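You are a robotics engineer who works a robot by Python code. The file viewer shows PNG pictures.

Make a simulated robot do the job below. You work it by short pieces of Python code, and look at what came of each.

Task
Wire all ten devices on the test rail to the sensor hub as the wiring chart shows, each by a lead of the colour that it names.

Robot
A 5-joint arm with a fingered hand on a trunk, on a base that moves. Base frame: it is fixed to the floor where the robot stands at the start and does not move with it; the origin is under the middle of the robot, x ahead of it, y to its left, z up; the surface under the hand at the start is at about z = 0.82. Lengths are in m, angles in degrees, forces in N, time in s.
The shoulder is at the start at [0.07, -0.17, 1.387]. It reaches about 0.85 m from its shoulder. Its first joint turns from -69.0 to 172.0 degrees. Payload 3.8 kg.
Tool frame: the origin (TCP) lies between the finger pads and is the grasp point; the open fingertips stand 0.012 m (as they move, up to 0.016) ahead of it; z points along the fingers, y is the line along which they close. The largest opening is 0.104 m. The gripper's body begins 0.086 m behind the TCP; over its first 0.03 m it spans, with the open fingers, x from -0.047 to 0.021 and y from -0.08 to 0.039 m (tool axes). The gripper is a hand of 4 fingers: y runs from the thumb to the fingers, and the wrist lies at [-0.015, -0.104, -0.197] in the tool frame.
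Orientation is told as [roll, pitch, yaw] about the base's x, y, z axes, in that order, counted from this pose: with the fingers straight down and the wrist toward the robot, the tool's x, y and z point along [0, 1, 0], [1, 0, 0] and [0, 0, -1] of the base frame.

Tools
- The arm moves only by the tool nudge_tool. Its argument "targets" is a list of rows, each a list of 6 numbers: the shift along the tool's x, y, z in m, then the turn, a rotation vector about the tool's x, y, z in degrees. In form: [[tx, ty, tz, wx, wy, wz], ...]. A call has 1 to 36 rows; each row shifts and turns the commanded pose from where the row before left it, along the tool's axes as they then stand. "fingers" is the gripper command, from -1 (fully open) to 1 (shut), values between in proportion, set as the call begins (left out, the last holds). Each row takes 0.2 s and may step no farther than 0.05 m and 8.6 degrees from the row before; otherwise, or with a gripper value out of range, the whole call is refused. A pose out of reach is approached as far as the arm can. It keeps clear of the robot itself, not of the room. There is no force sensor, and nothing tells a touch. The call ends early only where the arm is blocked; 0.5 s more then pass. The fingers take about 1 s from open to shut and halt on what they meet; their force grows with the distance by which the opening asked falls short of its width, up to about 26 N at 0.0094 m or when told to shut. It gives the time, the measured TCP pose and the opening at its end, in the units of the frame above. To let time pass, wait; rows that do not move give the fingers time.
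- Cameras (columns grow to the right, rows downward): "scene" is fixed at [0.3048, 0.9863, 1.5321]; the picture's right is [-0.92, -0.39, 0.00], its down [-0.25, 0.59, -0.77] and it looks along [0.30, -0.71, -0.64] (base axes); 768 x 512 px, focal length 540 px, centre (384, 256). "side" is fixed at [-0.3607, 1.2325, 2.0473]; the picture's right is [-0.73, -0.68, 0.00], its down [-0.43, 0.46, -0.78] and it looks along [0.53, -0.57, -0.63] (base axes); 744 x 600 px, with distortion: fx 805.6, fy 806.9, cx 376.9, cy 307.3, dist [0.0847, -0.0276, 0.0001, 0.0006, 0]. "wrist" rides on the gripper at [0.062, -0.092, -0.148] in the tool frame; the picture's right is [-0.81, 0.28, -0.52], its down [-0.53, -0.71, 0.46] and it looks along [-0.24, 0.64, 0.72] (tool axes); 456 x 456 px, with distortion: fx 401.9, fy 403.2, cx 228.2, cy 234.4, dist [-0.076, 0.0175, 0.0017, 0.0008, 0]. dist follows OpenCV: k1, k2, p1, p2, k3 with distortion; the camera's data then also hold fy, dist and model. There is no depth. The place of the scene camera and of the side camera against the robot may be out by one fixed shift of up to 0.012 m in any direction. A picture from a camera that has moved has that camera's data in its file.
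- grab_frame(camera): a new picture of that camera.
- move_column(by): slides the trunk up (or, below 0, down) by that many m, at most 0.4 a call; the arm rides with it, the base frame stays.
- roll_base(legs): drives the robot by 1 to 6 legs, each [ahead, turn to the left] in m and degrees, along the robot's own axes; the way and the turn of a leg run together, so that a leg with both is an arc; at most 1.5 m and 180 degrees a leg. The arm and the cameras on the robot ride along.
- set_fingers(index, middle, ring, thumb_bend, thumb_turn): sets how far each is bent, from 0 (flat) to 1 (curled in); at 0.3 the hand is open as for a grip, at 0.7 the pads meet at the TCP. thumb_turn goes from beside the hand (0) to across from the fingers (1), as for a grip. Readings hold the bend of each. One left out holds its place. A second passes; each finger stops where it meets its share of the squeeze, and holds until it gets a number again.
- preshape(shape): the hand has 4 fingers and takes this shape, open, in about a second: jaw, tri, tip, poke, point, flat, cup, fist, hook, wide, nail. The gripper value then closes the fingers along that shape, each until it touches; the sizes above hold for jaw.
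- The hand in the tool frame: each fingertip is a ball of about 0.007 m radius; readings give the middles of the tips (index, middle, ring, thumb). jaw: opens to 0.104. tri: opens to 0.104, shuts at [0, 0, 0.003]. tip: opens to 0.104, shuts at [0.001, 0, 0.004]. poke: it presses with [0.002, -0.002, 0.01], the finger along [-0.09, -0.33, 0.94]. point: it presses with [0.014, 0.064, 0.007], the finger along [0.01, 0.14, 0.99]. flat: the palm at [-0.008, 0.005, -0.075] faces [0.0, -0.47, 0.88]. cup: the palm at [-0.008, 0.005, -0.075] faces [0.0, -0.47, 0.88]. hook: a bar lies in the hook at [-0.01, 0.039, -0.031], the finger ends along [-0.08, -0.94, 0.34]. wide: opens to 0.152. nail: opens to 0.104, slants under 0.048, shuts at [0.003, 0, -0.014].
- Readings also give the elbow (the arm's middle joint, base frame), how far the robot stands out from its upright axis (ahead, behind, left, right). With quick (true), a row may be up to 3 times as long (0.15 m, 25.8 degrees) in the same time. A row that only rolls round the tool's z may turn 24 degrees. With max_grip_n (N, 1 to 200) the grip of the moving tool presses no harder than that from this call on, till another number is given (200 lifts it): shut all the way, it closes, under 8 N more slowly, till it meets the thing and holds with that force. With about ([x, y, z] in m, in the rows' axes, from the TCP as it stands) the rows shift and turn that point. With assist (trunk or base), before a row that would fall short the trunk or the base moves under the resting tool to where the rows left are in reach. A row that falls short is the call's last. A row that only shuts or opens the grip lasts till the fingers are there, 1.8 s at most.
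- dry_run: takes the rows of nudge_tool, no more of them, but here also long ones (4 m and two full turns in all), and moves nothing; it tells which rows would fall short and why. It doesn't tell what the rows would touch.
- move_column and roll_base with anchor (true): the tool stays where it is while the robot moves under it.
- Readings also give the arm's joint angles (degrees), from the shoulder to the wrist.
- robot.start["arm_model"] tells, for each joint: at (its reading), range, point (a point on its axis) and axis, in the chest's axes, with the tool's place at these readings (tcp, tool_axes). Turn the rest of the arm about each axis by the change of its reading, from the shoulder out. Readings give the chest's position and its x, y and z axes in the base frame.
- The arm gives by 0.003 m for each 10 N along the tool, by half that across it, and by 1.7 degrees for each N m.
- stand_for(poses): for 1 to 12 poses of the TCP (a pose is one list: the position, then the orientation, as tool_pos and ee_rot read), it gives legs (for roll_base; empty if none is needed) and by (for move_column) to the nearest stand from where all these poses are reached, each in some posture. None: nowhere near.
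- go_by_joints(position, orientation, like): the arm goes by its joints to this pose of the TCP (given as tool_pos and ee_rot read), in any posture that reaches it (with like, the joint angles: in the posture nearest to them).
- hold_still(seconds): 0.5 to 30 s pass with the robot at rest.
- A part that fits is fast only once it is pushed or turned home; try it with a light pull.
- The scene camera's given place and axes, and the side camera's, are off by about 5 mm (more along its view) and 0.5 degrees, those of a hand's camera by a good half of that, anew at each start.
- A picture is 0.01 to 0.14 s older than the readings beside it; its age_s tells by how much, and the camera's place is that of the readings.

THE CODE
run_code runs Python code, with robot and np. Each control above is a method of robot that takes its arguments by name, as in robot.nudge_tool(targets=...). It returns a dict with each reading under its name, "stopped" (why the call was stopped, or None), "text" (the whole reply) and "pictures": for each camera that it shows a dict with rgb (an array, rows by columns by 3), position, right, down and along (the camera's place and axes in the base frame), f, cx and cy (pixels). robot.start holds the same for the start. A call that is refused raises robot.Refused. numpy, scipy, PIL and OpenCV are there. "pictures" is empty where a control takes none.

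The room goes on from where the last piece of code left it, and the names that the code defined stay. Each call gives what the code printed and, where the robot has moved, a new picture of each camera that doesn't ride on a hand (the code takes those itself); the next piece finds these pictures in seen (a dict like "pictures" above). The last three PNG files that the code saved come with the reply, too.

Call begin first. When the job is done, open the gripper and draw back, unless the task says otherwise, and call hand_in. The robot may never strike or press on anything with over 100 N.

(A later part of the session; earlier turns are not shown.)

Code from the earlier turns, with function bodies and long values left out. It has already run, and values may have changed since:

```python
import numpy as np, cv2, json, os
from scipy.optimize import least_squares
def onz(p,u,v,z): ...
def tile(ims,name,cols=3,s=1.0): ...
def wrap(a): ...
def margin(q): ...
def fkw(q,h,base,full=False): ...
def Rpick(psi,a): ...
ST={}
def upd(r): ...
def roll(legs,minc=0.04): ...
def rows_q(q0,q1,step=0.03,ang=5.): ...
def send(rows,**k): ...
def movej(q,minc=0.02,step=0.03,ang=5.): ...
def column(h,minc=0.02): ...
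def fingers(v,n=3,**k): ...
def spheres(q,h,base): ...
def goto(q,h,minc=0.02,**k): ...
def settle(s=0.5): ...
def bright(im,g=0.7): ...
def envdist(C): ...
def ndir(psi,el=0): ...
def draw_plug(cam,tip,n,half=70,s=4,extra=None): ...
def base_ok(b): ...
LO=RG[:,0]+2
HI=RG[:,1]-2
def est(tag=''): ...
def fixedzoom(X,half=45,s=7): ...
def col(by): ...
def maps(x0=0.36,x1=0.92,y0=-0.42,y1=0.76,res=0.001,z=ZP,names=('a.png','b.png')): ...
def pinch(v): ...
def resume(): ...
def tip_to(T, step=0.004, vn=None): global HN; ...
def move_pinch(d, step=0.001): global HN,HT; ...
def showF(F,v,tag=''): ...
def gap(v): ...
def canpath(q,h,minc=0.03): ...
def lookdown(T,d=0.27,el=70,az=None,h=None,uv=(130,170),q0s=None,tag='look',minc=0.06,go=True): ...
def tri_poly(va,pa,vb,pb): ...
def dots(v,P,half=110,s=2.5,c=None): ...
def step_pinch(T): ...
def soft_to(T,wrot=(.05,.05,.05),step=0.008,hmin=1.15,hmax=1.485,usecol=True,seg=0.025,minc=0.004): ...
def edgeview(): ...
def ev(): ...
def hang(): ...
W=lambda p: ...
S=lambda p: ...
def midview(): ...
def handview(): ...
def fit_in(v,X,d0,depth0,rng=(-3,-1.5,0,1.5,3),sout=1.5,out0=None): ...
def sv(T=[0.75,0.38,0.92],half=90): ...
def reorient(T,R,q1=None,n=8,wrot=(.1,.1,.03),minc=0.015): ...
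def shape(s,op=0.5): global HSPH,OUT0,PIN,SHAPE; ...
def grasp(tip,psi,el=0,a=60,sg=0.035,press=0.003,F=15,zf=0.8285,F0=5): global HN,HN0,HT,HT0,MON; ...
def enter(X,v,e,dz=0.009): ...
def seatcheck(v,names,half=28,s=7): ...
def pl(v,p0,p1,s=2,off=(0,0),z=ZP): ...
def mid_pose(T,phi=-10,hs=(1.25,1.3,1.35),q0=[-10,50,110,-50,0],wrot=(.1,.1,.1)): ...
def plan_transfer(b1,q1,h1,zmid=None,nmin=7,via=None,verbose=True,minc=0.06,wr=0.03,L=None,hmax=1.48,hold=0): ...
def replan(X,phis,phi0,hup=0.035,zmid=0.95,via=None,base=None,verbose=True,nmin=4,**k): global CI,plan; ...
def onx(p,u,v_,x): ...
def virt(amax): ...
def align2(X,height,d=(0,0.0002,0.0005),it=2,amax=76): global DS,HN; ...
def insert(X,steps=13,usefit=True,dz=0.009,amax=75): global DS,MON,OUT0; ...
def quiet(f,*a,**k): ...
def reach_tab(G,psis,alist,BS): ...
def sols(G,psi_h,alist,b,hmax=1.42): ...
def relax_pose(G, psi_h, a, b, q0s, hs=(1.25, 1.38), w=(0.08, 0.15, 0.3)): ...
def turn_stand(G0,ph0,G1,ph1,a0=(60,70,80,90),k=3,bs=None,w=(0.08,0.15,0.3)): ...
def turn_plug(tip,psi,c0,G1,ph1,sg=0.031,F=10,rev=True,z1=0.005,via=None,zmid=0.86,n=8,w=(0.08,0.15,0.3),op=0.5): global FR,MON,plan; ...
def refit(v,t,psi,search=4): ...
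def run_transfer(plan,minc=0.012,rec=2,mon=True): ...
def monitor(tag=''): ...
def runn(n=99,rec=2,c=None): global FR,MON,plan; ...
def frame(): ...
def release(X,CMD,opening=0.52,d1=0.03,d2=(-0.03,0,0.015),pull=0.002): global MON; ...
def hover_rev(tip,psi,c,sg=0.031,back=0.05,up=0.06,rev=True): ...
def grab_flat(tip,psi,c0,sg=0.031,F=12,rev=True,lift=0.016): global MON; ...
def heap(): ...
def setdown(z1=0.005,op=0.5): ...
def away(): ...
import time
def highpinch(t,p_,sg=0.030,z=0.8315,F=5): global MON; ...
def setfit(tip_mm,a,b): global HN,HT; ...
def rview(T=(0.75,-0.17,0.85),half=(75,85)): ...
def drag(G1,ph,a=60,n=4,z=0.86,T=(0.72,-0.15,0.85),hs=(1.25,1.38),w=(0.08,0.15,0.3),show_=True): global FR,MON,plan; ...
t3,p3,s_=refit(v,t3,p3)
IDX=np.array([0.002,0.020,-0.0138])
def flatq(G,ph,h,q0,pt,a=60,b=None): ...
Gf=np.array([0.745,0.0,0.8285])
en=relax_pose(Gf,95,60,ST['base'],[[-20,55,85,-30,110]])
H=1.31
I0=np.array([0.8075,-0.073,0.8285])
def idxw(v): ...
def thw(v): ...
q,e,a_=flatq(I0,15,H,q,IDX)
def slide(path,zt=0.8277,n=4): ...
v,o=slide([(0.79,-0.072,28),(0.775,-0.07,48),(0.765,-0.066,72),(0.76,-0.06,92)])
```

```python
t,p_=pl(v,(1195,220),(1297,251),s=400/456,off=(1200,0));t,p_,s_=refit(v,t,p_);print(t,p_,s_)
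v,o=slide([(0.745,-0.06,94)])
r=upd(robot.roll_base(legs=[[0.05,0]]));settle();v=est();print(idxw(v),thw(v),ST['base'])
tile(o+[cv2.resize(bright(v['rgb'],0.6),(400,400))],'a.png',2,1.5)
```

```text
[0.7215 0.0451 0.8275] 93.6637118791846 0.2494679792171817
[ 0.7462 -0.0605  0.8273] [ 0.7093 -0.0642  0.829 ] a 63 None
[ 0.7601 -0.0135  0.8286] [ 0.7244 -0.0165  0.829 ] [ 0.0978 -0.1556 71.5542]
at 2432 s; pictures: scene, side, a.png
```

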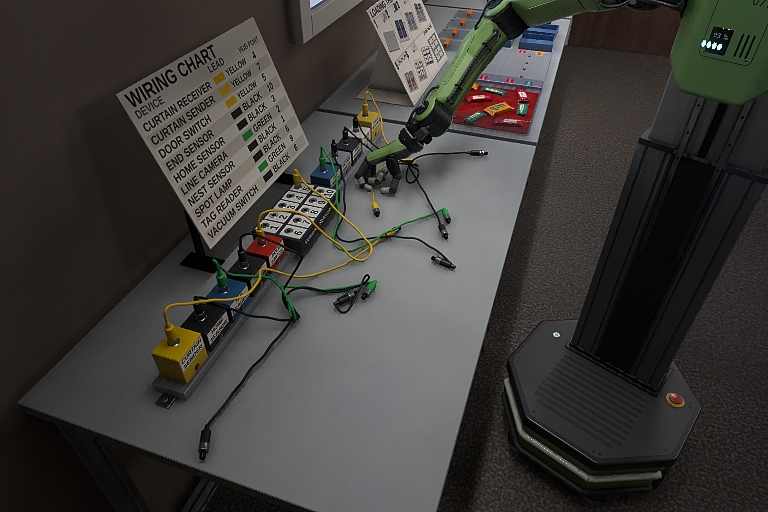

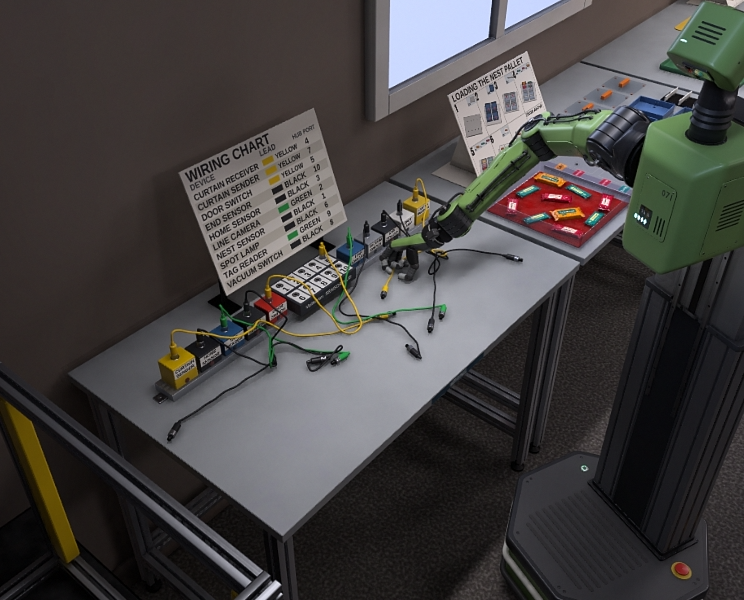

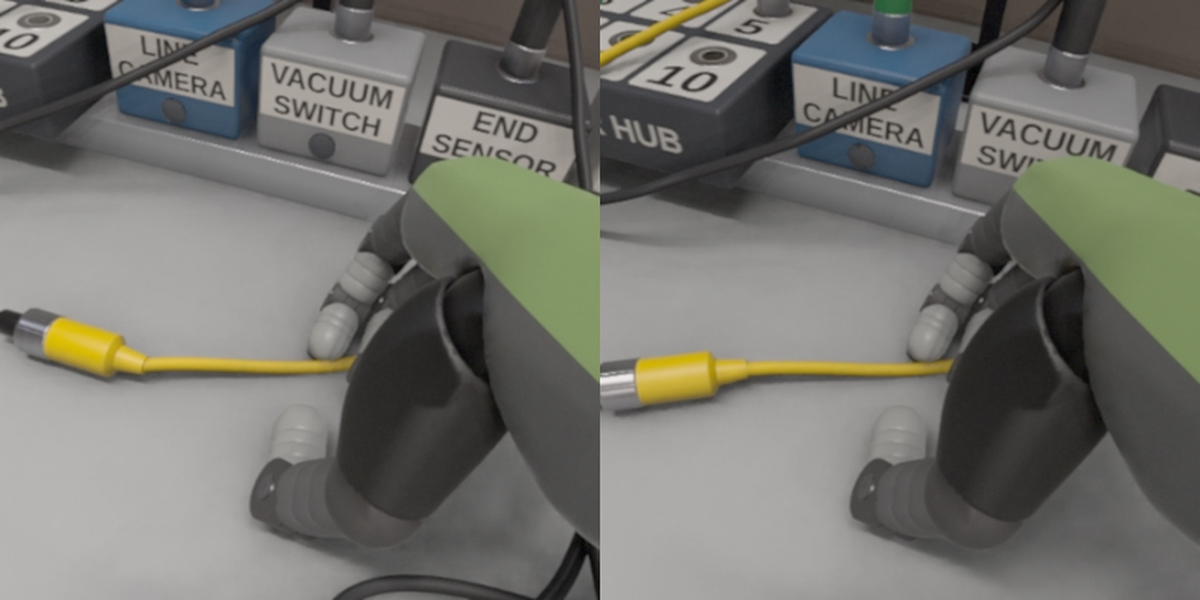

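```python
v,o=slide([(0.77,-0.0135,94),(0.778,-0.0135,94)],zt=0.8295);settle(1.5);v=est();o.append(cv2.resize(bright(v['rgb'],0.6),(400,400)));tile(o,'a.png',3,1.3)
```

```text
[ 0.7749 -0.0137  0.8281] [ 0.7326 -0.0167  0.8289] a 62 None
[ 0.7792 -0.013   0.8286] [ 0.7361 -0.0171  0.8293] a 61 None
at 2438 s; pictures: scene, side, a.png
```

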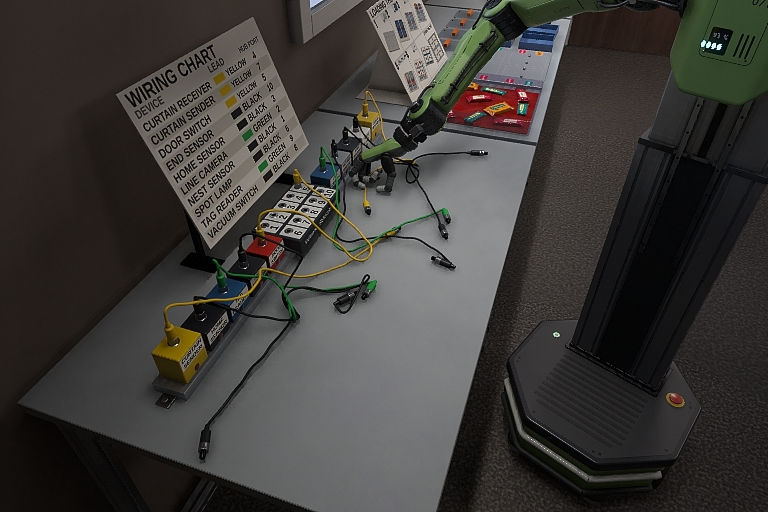

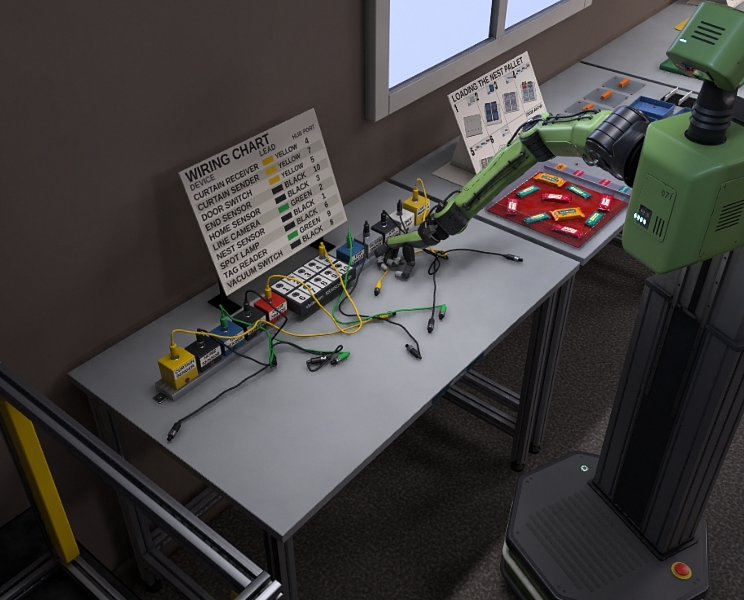

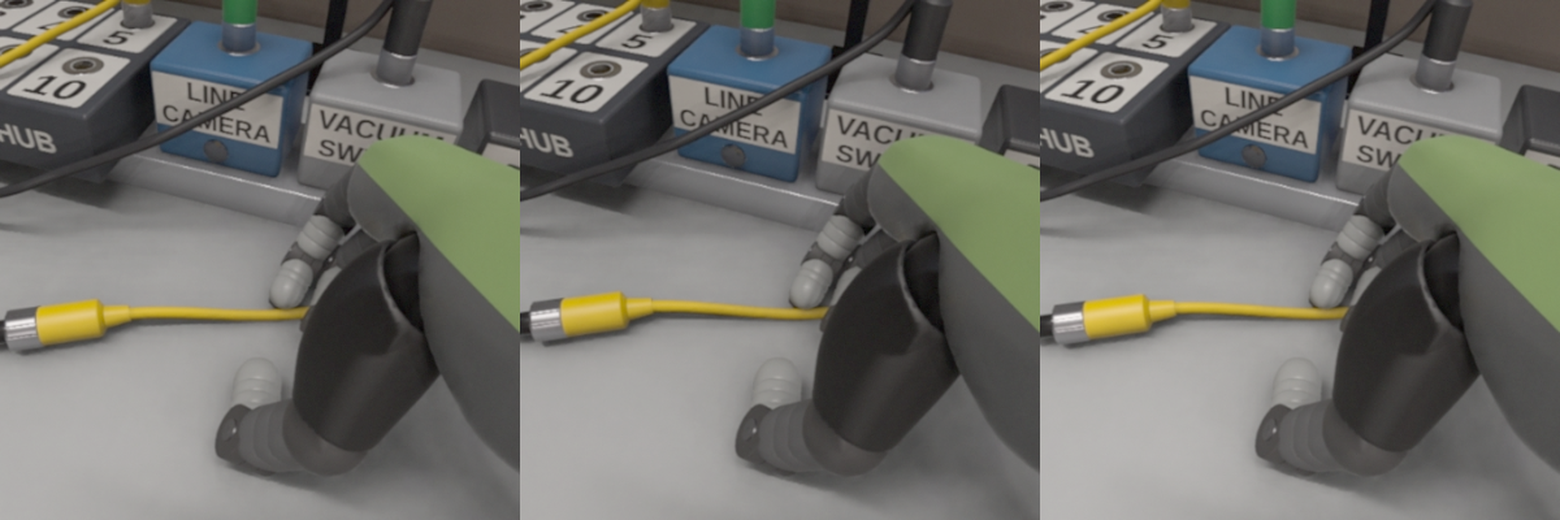

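```python
t,p_=pl(v,(1035,326),(1177,309),s=520/456,off=(1040,0));t,p_,s_=refit(v,t,p_);print(t,p_,s_)
for (x,y,ph) in [(0.765,0.015,105),(0.75,0.045,110),(0.735,0.06,115),(0.72,0.05,115)]:
    q,e,a_=flatq(np.array([x,y,0.8285]),ph,ST['h'],ST['q'],IDX);print(x,y,ph,np.round(q),round(e,2),round(a_))
v,o=slide([(0.77,0.002,100),(0.762,0.017,104)],zt=0.8285);tile(o+[cv2.resize(fixedzoom(pinch(v),60)[0],(400,400))],'a.png',3,1.3)
```

```text
[0.7183 0.0831 0.8275] 122.74627066498383 0.2291779566070198
0.765 0.015 105 [-33.  59.  76.  -3. 121.] 0.02 53
0.75 0.045 110 [-23.  50.  62.  21. 120.] 0.41 34
0.735 0.06 115 [-20.  47.  60.  27. 120.] 1.62 28
0.72 0.05 115 [-26.  50.  67.  21. 118.] 0.68 35
[0.7715 0.002  0.8292] [ 0.7291 -0.0063  0.8299] a 59 None
[0.7626 0.0164 0.8303] [0.7209 0.005  0.8309] a 55 None
at 2442 s; pictures: scene, side, a.png
```

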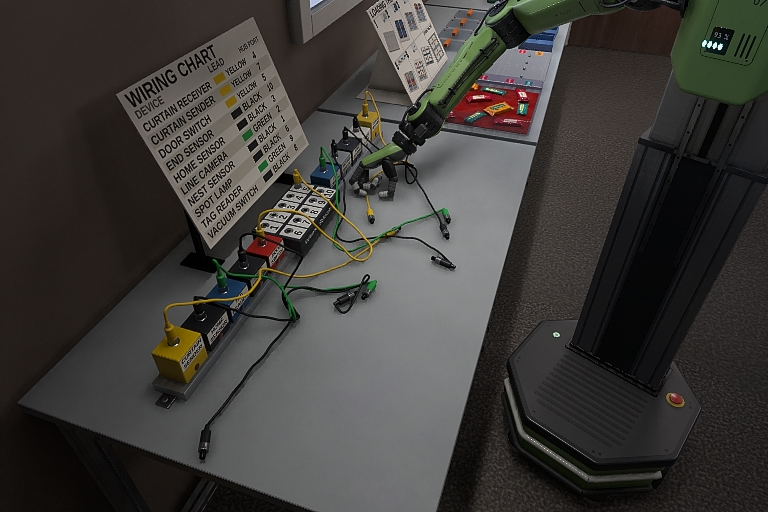

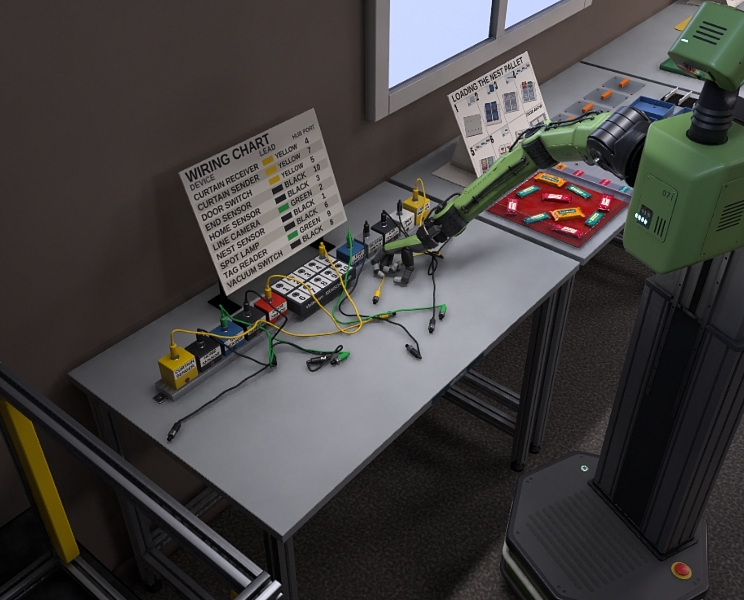

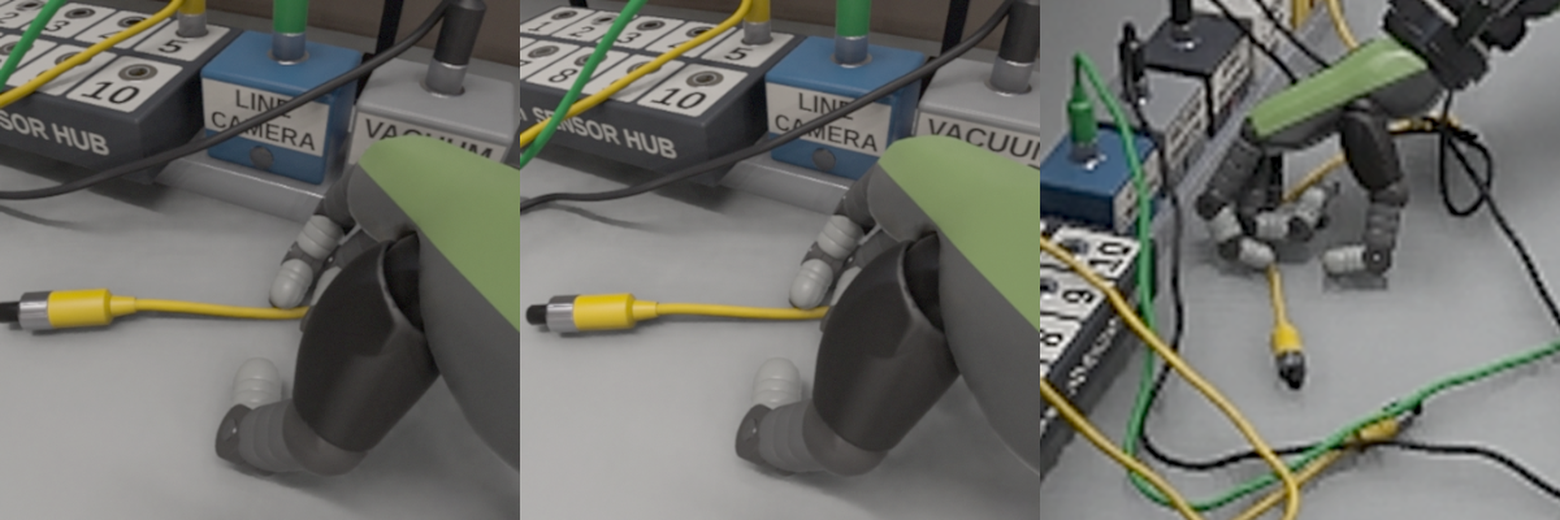

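```python
v,o=slide([(0.755,-0.02,100),(0.74,-0.055,100),(0.725,-0.08,100)],zt=0.8280);tile(o+[cv2.resize(fixedzoom(pinch(v),60)[0],(400,400))],'a.png',4,1.0)
```

```text
[ 0.7522 -0.0172  0.8275] [ 0.7123 -0.0254  0.8289] a 67 None
[ 0.74   -0.0546  0.8275] [ 0.6992 -0.0623  0.829 ] a 76 None
[ 0.7265 -0.0811  0.8262] [ 0.6843 -0.0887  0.8276] a 83 None
at 2449 s; pictures: scene, side, a.png
```

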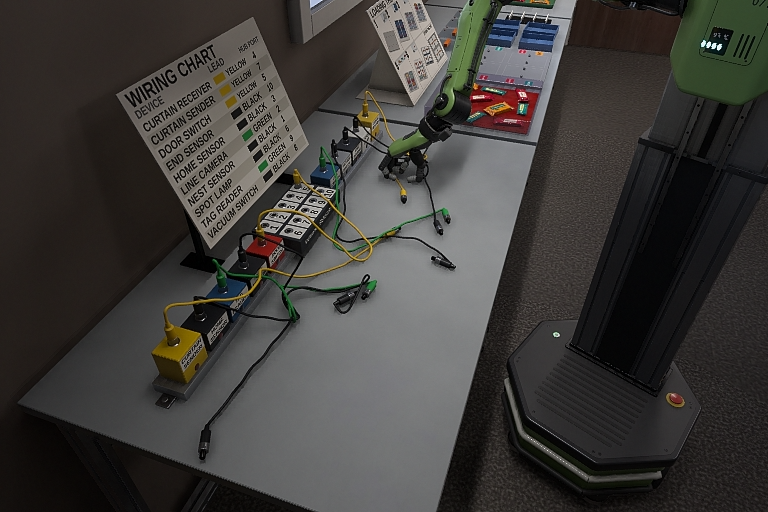

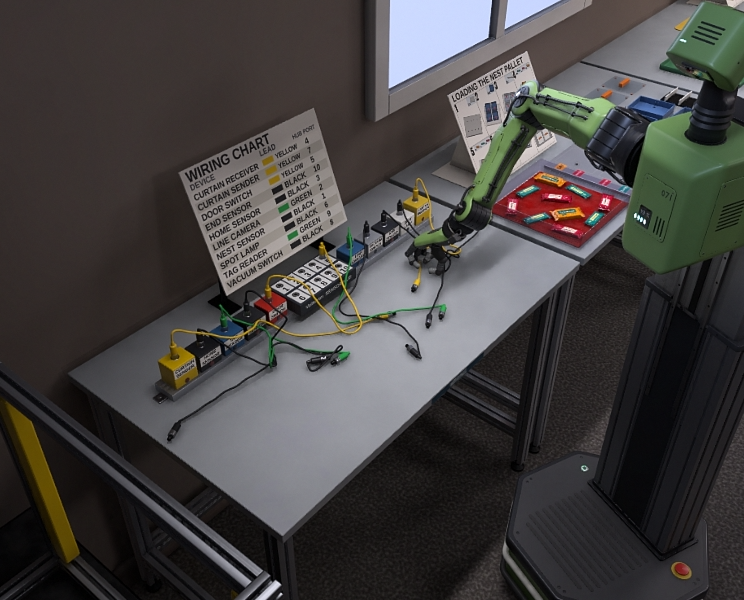

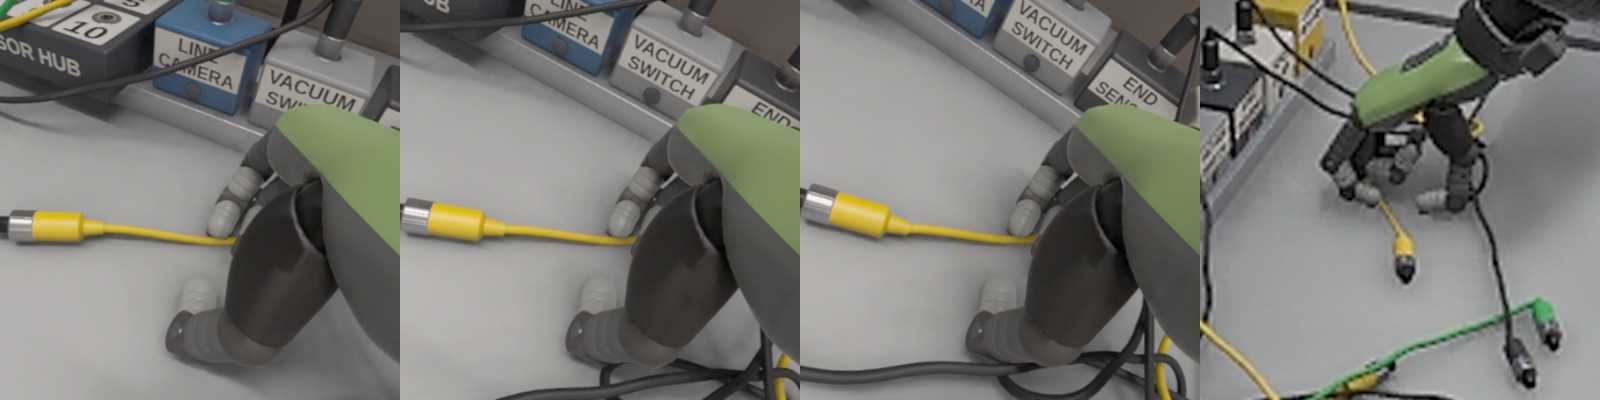

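```python
FR=[];ts_=[]
r=col(0.015)
for k in range(6):
    r=robot.grab_frame(camera='scene');FR.append(r['pictures']['scene']['rgb'][130:260,310:470]);ts_.append(r.get('time',r.get('t')))
    time.sleep(0.3)
print(ts_);col(0.05);col(0.06);settle();tile([bright(x,0.7) for x in FR],'a.png',6,1.7)
ims=[];v=lookdown([0.78,-0.02,0.825],0.25,65,uv=(130,200));tile([cv2.resize(ims[-1],(912,912),interpolation=cv2.INTER_CUBIC)],'c.png',1)
```

```text
[None, None, None, None, None, None]
look cost 0.45 [-58.  93. 107. -35. -31.] 1.33
at 2464 s; pictures: scene, side, a.png, c.png
```

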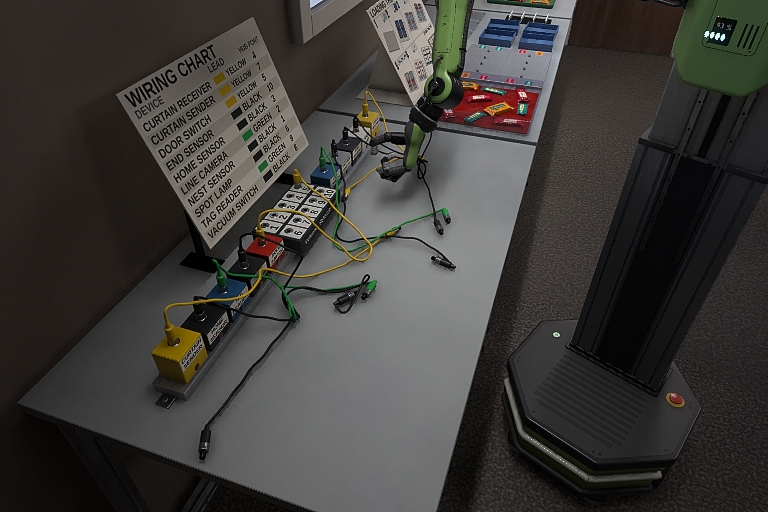

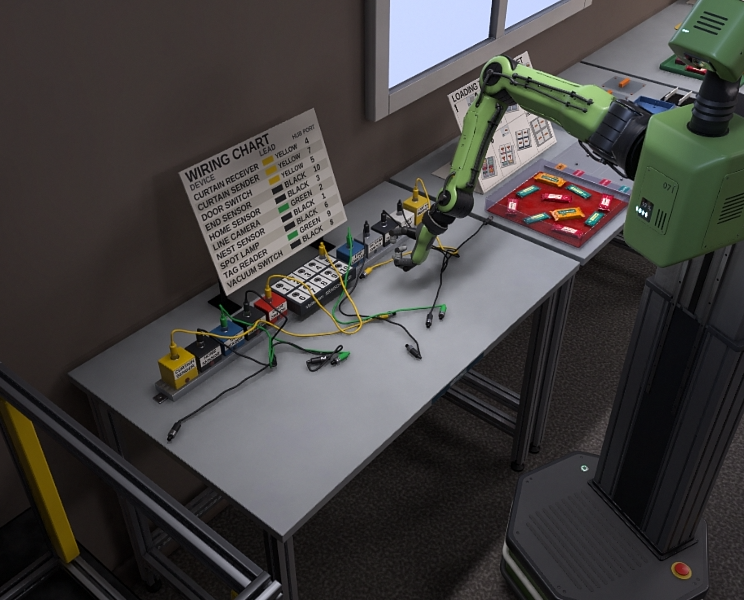

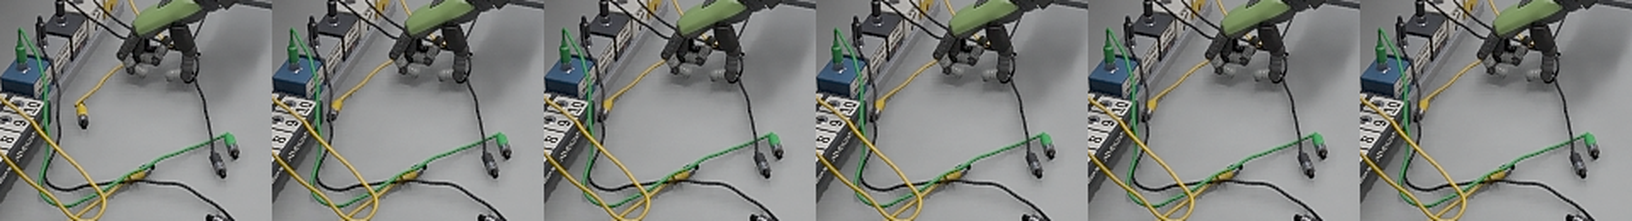

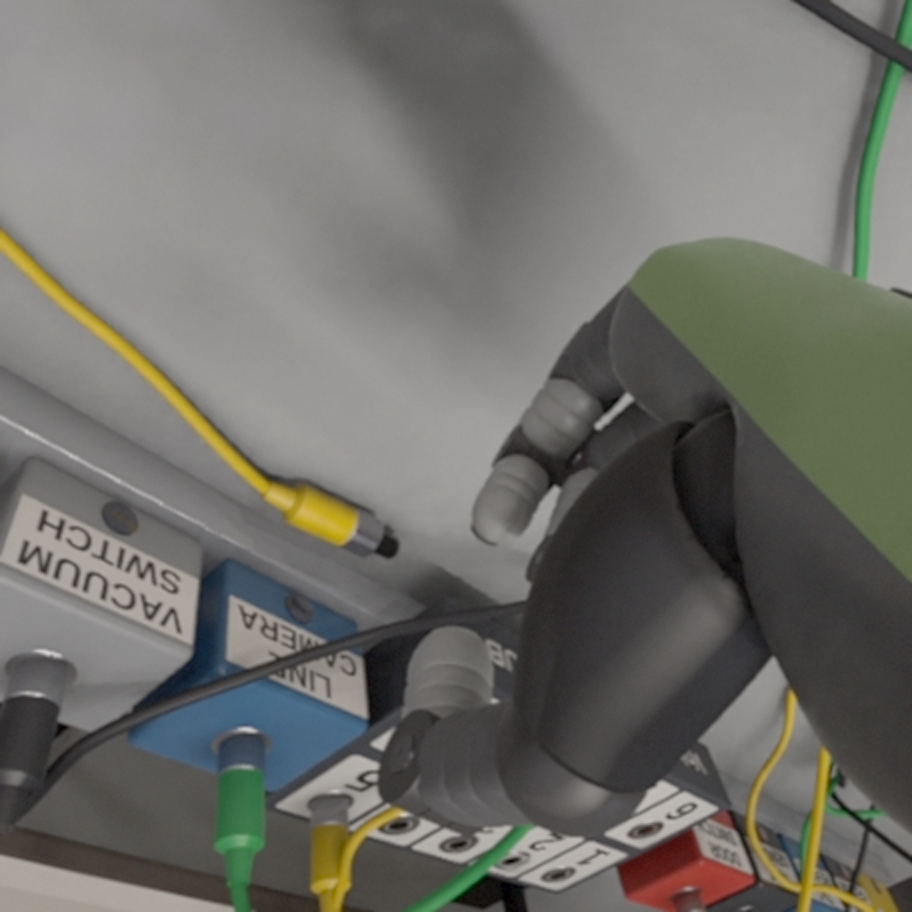

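```python
t3,p3=pl(v,(397,548),(270,488));t3,p3,s_=refit(v,t3,p3);print('Y3',t3,p3,s_)
for uv in [(0,362),(130,440),(260,520),(420,608)]: print('rail foot',np.round(onz(v,uv[0]/2,uv[1]/2,0.820),3))
for uv in [(0,405),(130,482),(260,560),(370,625)]: print('rail top',np.round(onz(v,uv[0]/2,uv[1]/2,0.838),3))
for s in (0.015,0.025,0.035,0.045,0.055): print(s,np.round(t3-s*ndir(p3),4))
ms=maps(0.4,0.92,-0.45,0.3)
```

```text
Y3 [0.7954 0.0604 0.8275] 99.52151577062523 0.2407310201244439
rail foot [ 0.825 -0.077  0.82 ]
rail foot [ 0.823 -0.033  0.82 ]
rail foot [0.822 0.02  0.82 ]
rail foot [0.816 0.101 0.82 ]
rail top [ 0.823 -0.072  0.838]
rail top [ 0.823 -0.031  0.838]
rail top [0.822 0.021 0.838]
rail top [0.822 0.075 0.838]
0.015 [0.7979 0.0456 0.8275]
0.025 [0.7995 0.0358 0.8275]
0.035 [0.8012 0.0259 0.8275]
0.045 [0.8029 0.0161 0.8275]
0.055 [0.8045 0.0062 0.8275]
at 2464 s; pictures: a.png, b.png
```

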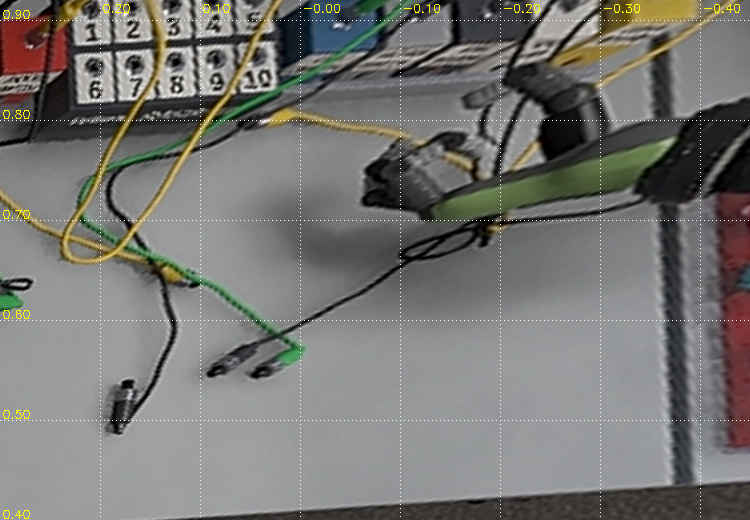

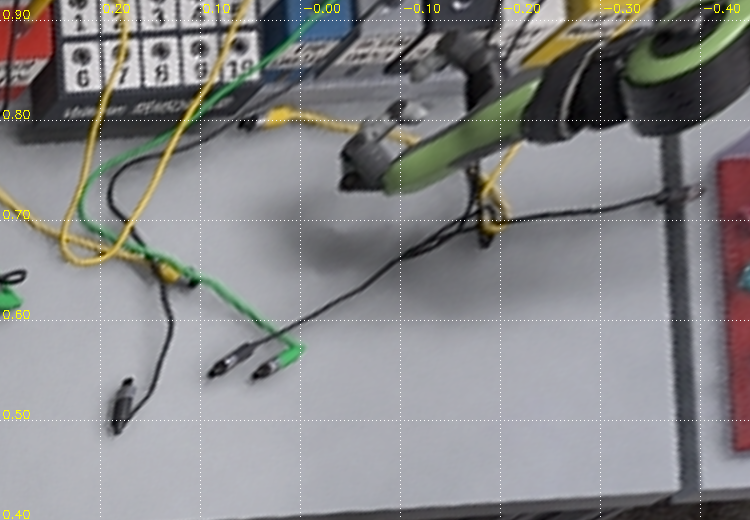

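```python
path=[(0.811,0.024,42),(0.796,0.024,50),(0.778,0.022,75),(0.762,0.018,100)]
b0=ST['base'];res=[]
for s in (0,0.04,0.08):
  for t in (-15,-7,0,7,15):
    b=b0+[s*np.cos(np.radians(b0[2])),s*np.sin(np.radians(b0[2])),t]
    if not base_ok(b): continue
    for h in (1.26,1.29,1.32,1.35):
        q=np.array([0,45,70,-70,135.]);A_=[];E=[];M=[]
        for (x,y,ph) in path:
            q,e,a_=flatq(np.array([x,y,0.8285]),ph,h,q,IDX,b=b);A_.append(a_);E.append(e);M.append(min(margin(q),q[2]-25))
        res.append((max(abs(a-63) for a in A_)+5*max(E)+0.3*max(0,12-min(M)),np.round(b,3),h,np.round(A_),round(min(M))))
res.sort(key=lambda r:r[0])
for r_ in res[:5]: print(r_)
```

```text
(np.float64(3.880012794272602), array([ 0.112, -0.117, 71.554]), 1.32, array([64., 63., 62., 67.]), 25)
(np.float64(3.989177227462207), array([ 0.125, -0.079, 64.554]), 1.29, array([66., 63., 60., 67.]), 22)
(np.float64(4.04894853684695), array([ 0.099, -0.155, 78.554]), 1.35, array([62., 62., 63., 67.]), 29)
(np.float64(6.69000394411065), array([ 0.099, -0.155, 71.554]), 1.29, array([65., 61., 56., 60.]), 28)
(np.float64(7.041457371188571), array([ 0.099, -0.155, 78.554]), 1.32, array([57., 57., 61., 70.]), 21)
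at 2464 s; pictures: none, as the robot has not moved
```

```python
column(1.46);roll([[0,7.0]],0.03);H=1.345
fingers(0.36,4);print(ST['r']['fingertips'],ST['r']['opening']);IDX=np.array(ST['r']['fingertips'][0])
q,e,a_=flatq(np.array([0.785,-0.005,0.8285]),42,H,np.array([0,45,70,-70,135.]),IDX);print(np.round(q),e,a_)
goto(q,H+0.08,0.02);col(-0.06);settle();v=est();print(idxw(v),thw(v),ST['h'])
t3,p3,s_=refit(v,t3,p3);print(t3,p3,s_)
tile([draw_plug(v,t3,ndir(p3),80,3.5),cv2.resize(bright(v['rgb'],0.6),(560,560)),cv2.resize(fixedzoom(pinch(v),45)[0],(560,560))],'a.png',3,0.9)
```

```text
[[0.002, 0.0247, -0.0142], [-0.0083, -0.0044, -0.0466], [-0.0258, -0.0072, -0.0544], [0.0024, -0.0245, -0.0148]] 0.0337
[-17.  47.  79. -70. 148.] 0.004137363441986963 60.5236858304713
[ 0.785  -0.0049  0.8482] [0.7521 0.0317 0.849 ] 1.3674
[0.7953 0.0603 0.8275] 99.5327430004933 0.22582212039378663
at 2482 s; pictures: scene, side, a.png
```

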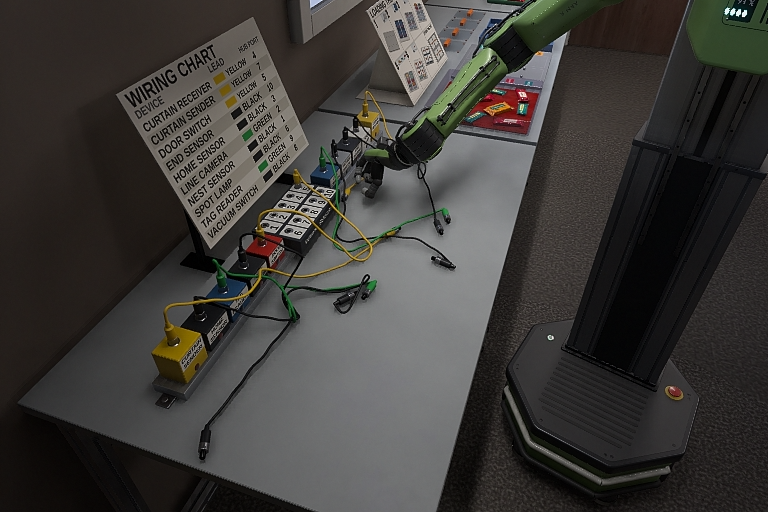

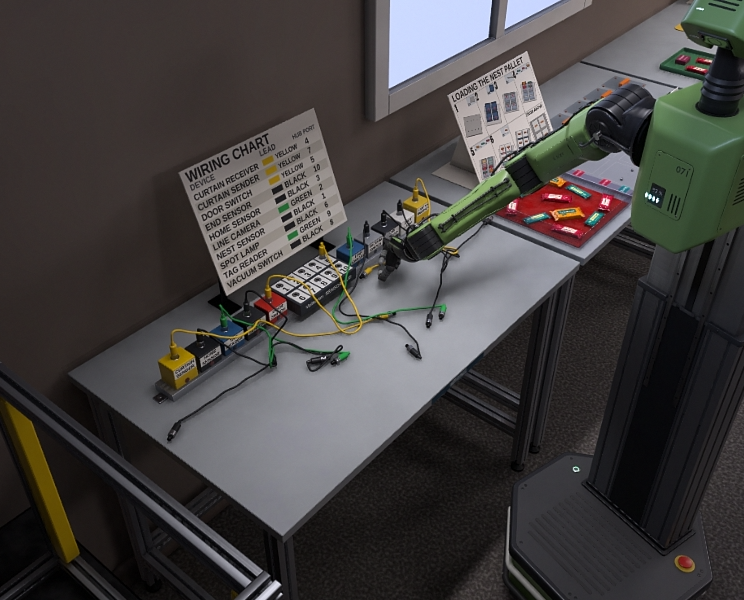

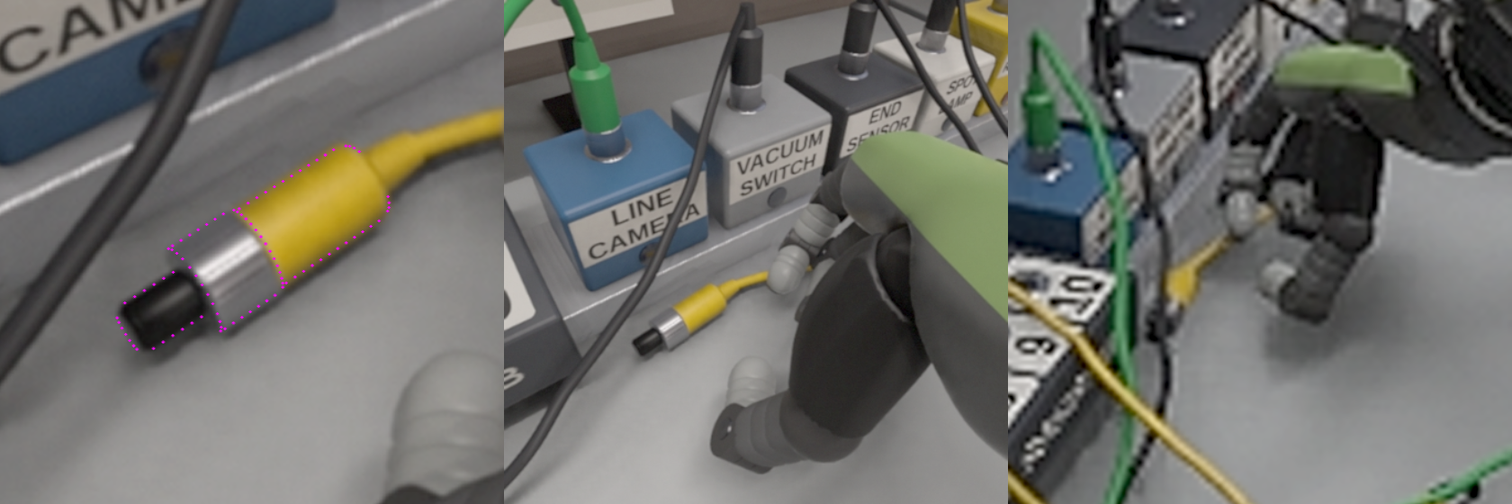

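```python
v,o=slide([(0.812,0.027,42)],zt=0.848,n=6)
col(0.8345-idxw(v)[2]);settle();v=est();print(idxw(v),thw(v));o.append(cv2.resize(dots(v,pinch(v),100,2),(400,400)));tile(o,'a.png',3,1.4)
```

```text
[0.8087 0.0242 0.8487] [0.7774 0.0605 0.8495] a 63 None
[0.8094 0.0236 0.842 ] [0.7772 0.06   0.842 ]
at 2486 s; pictures: scene, side, a.png
```

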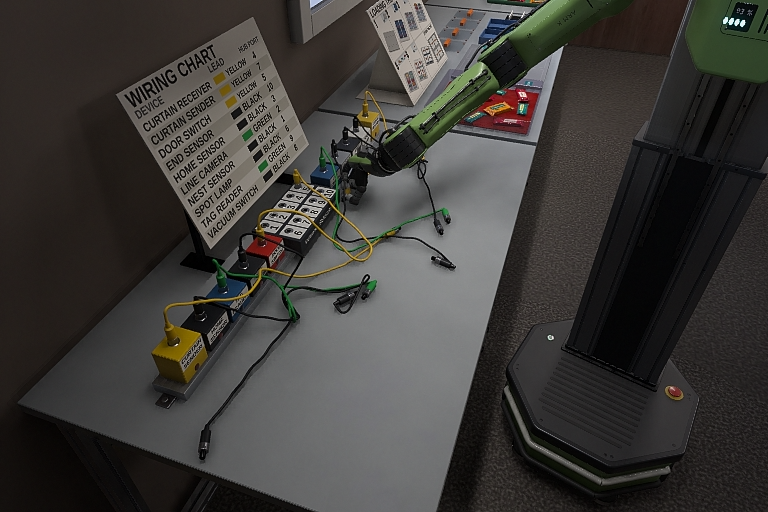

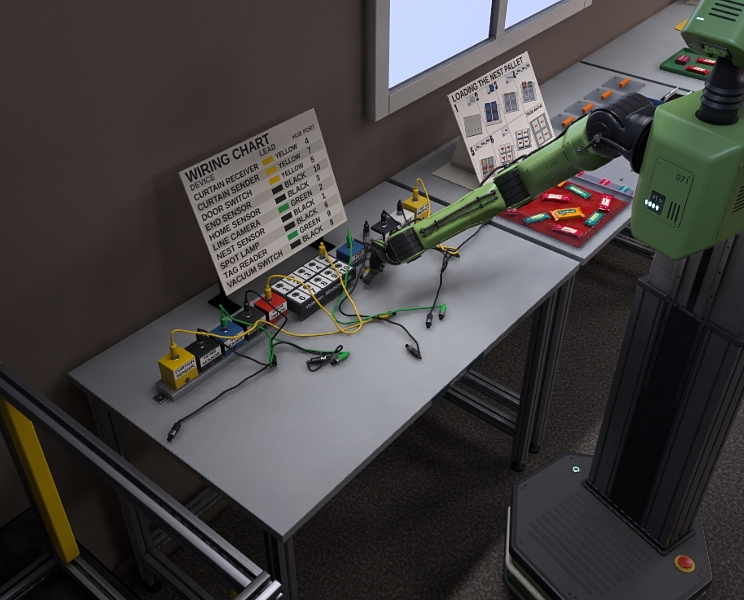

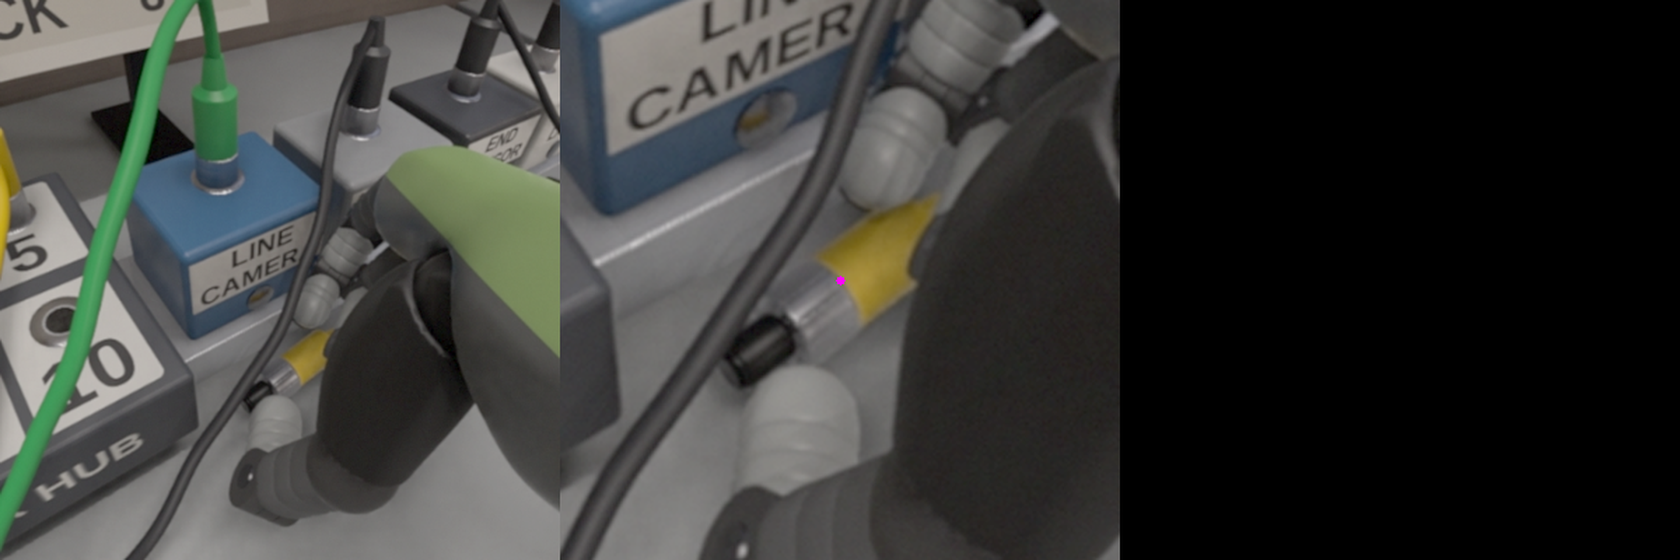

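```python
col(0.012);settle();v=est();print(idxw(v),np.round(ST['dP']*1000,1))
v,o=slide([(0.805,0.024,36),(0.8115,0.027,29)],zt=0.846,n=4)
tile(o,'a.png',3,1.4)
```

```text
[0.8071 0.025  0.8464] [-0.2 -0.9 -0.6]
[0.8102 0.0264 0.8439] [0.7806 0.0645 0.8465] a 63 None
[0.8105 0.0269 0.8454] [0.7866 0.0687 0.8479] a 65 None
at 2491 s; pictures: scene, side, a.png
```

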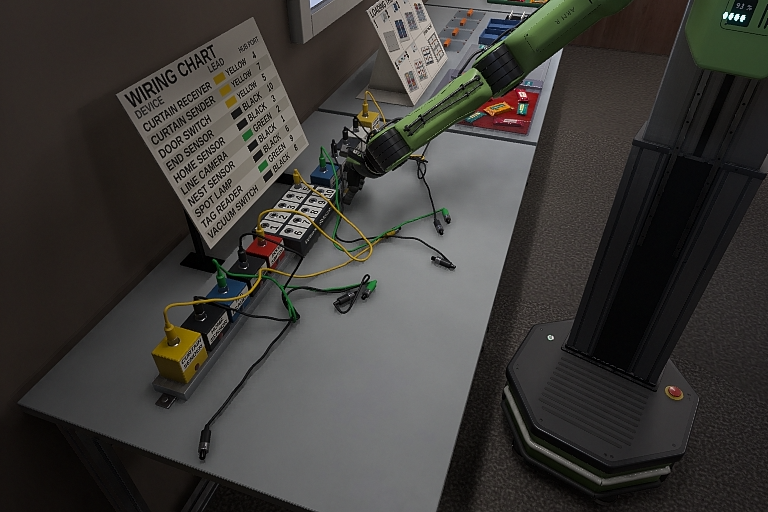

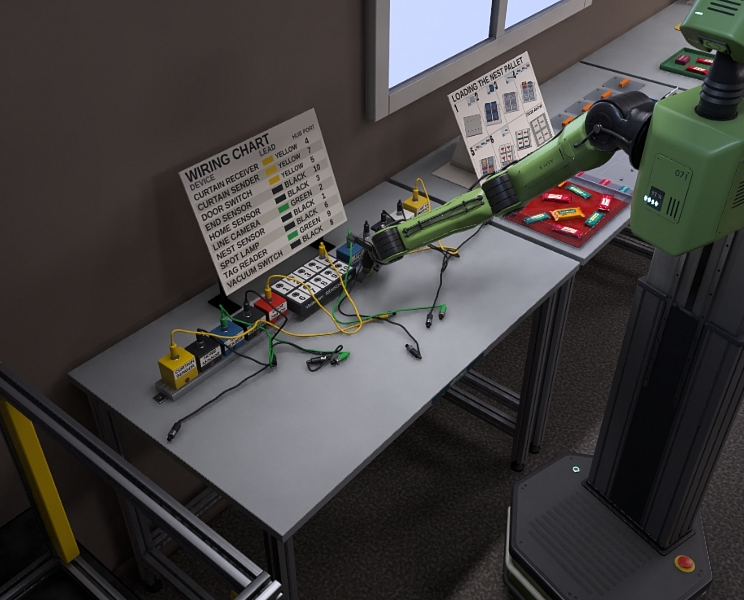

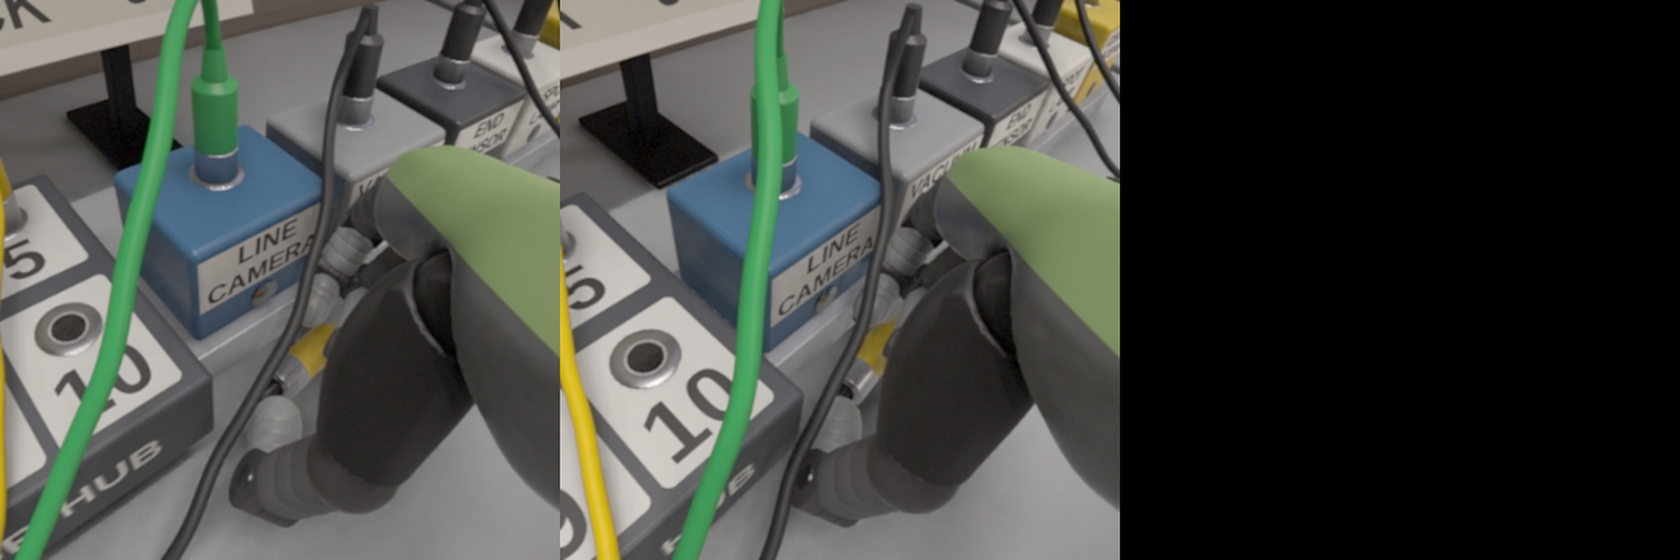

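```python
o=[]
for k in range(3):
    z0=idxw(v)[2];move_pinch([0,0,-0.004],0.002);settle();v=est();print(np.round(idxw(v),4),np.round(thw(v),4),'dz %.1f'%((idxw(v)[2]-z0)*1000));o.append(cv2.resize(dots(v,pinch(v),100,2),(400,400)))
    if idxw(v)[2]-z0>-0.0022: break
tile(o,'a.png',3,1.4)
```

```text
[0.8119 0.0273 0.842 ] [0.7856 0.0677 0.8444] dz -3.4
[0.809  0.0262 0.8429] [0.7823 0.0654 0.8433] dz 1.0
at 2493 s; pictures: scene, side, a.png
```

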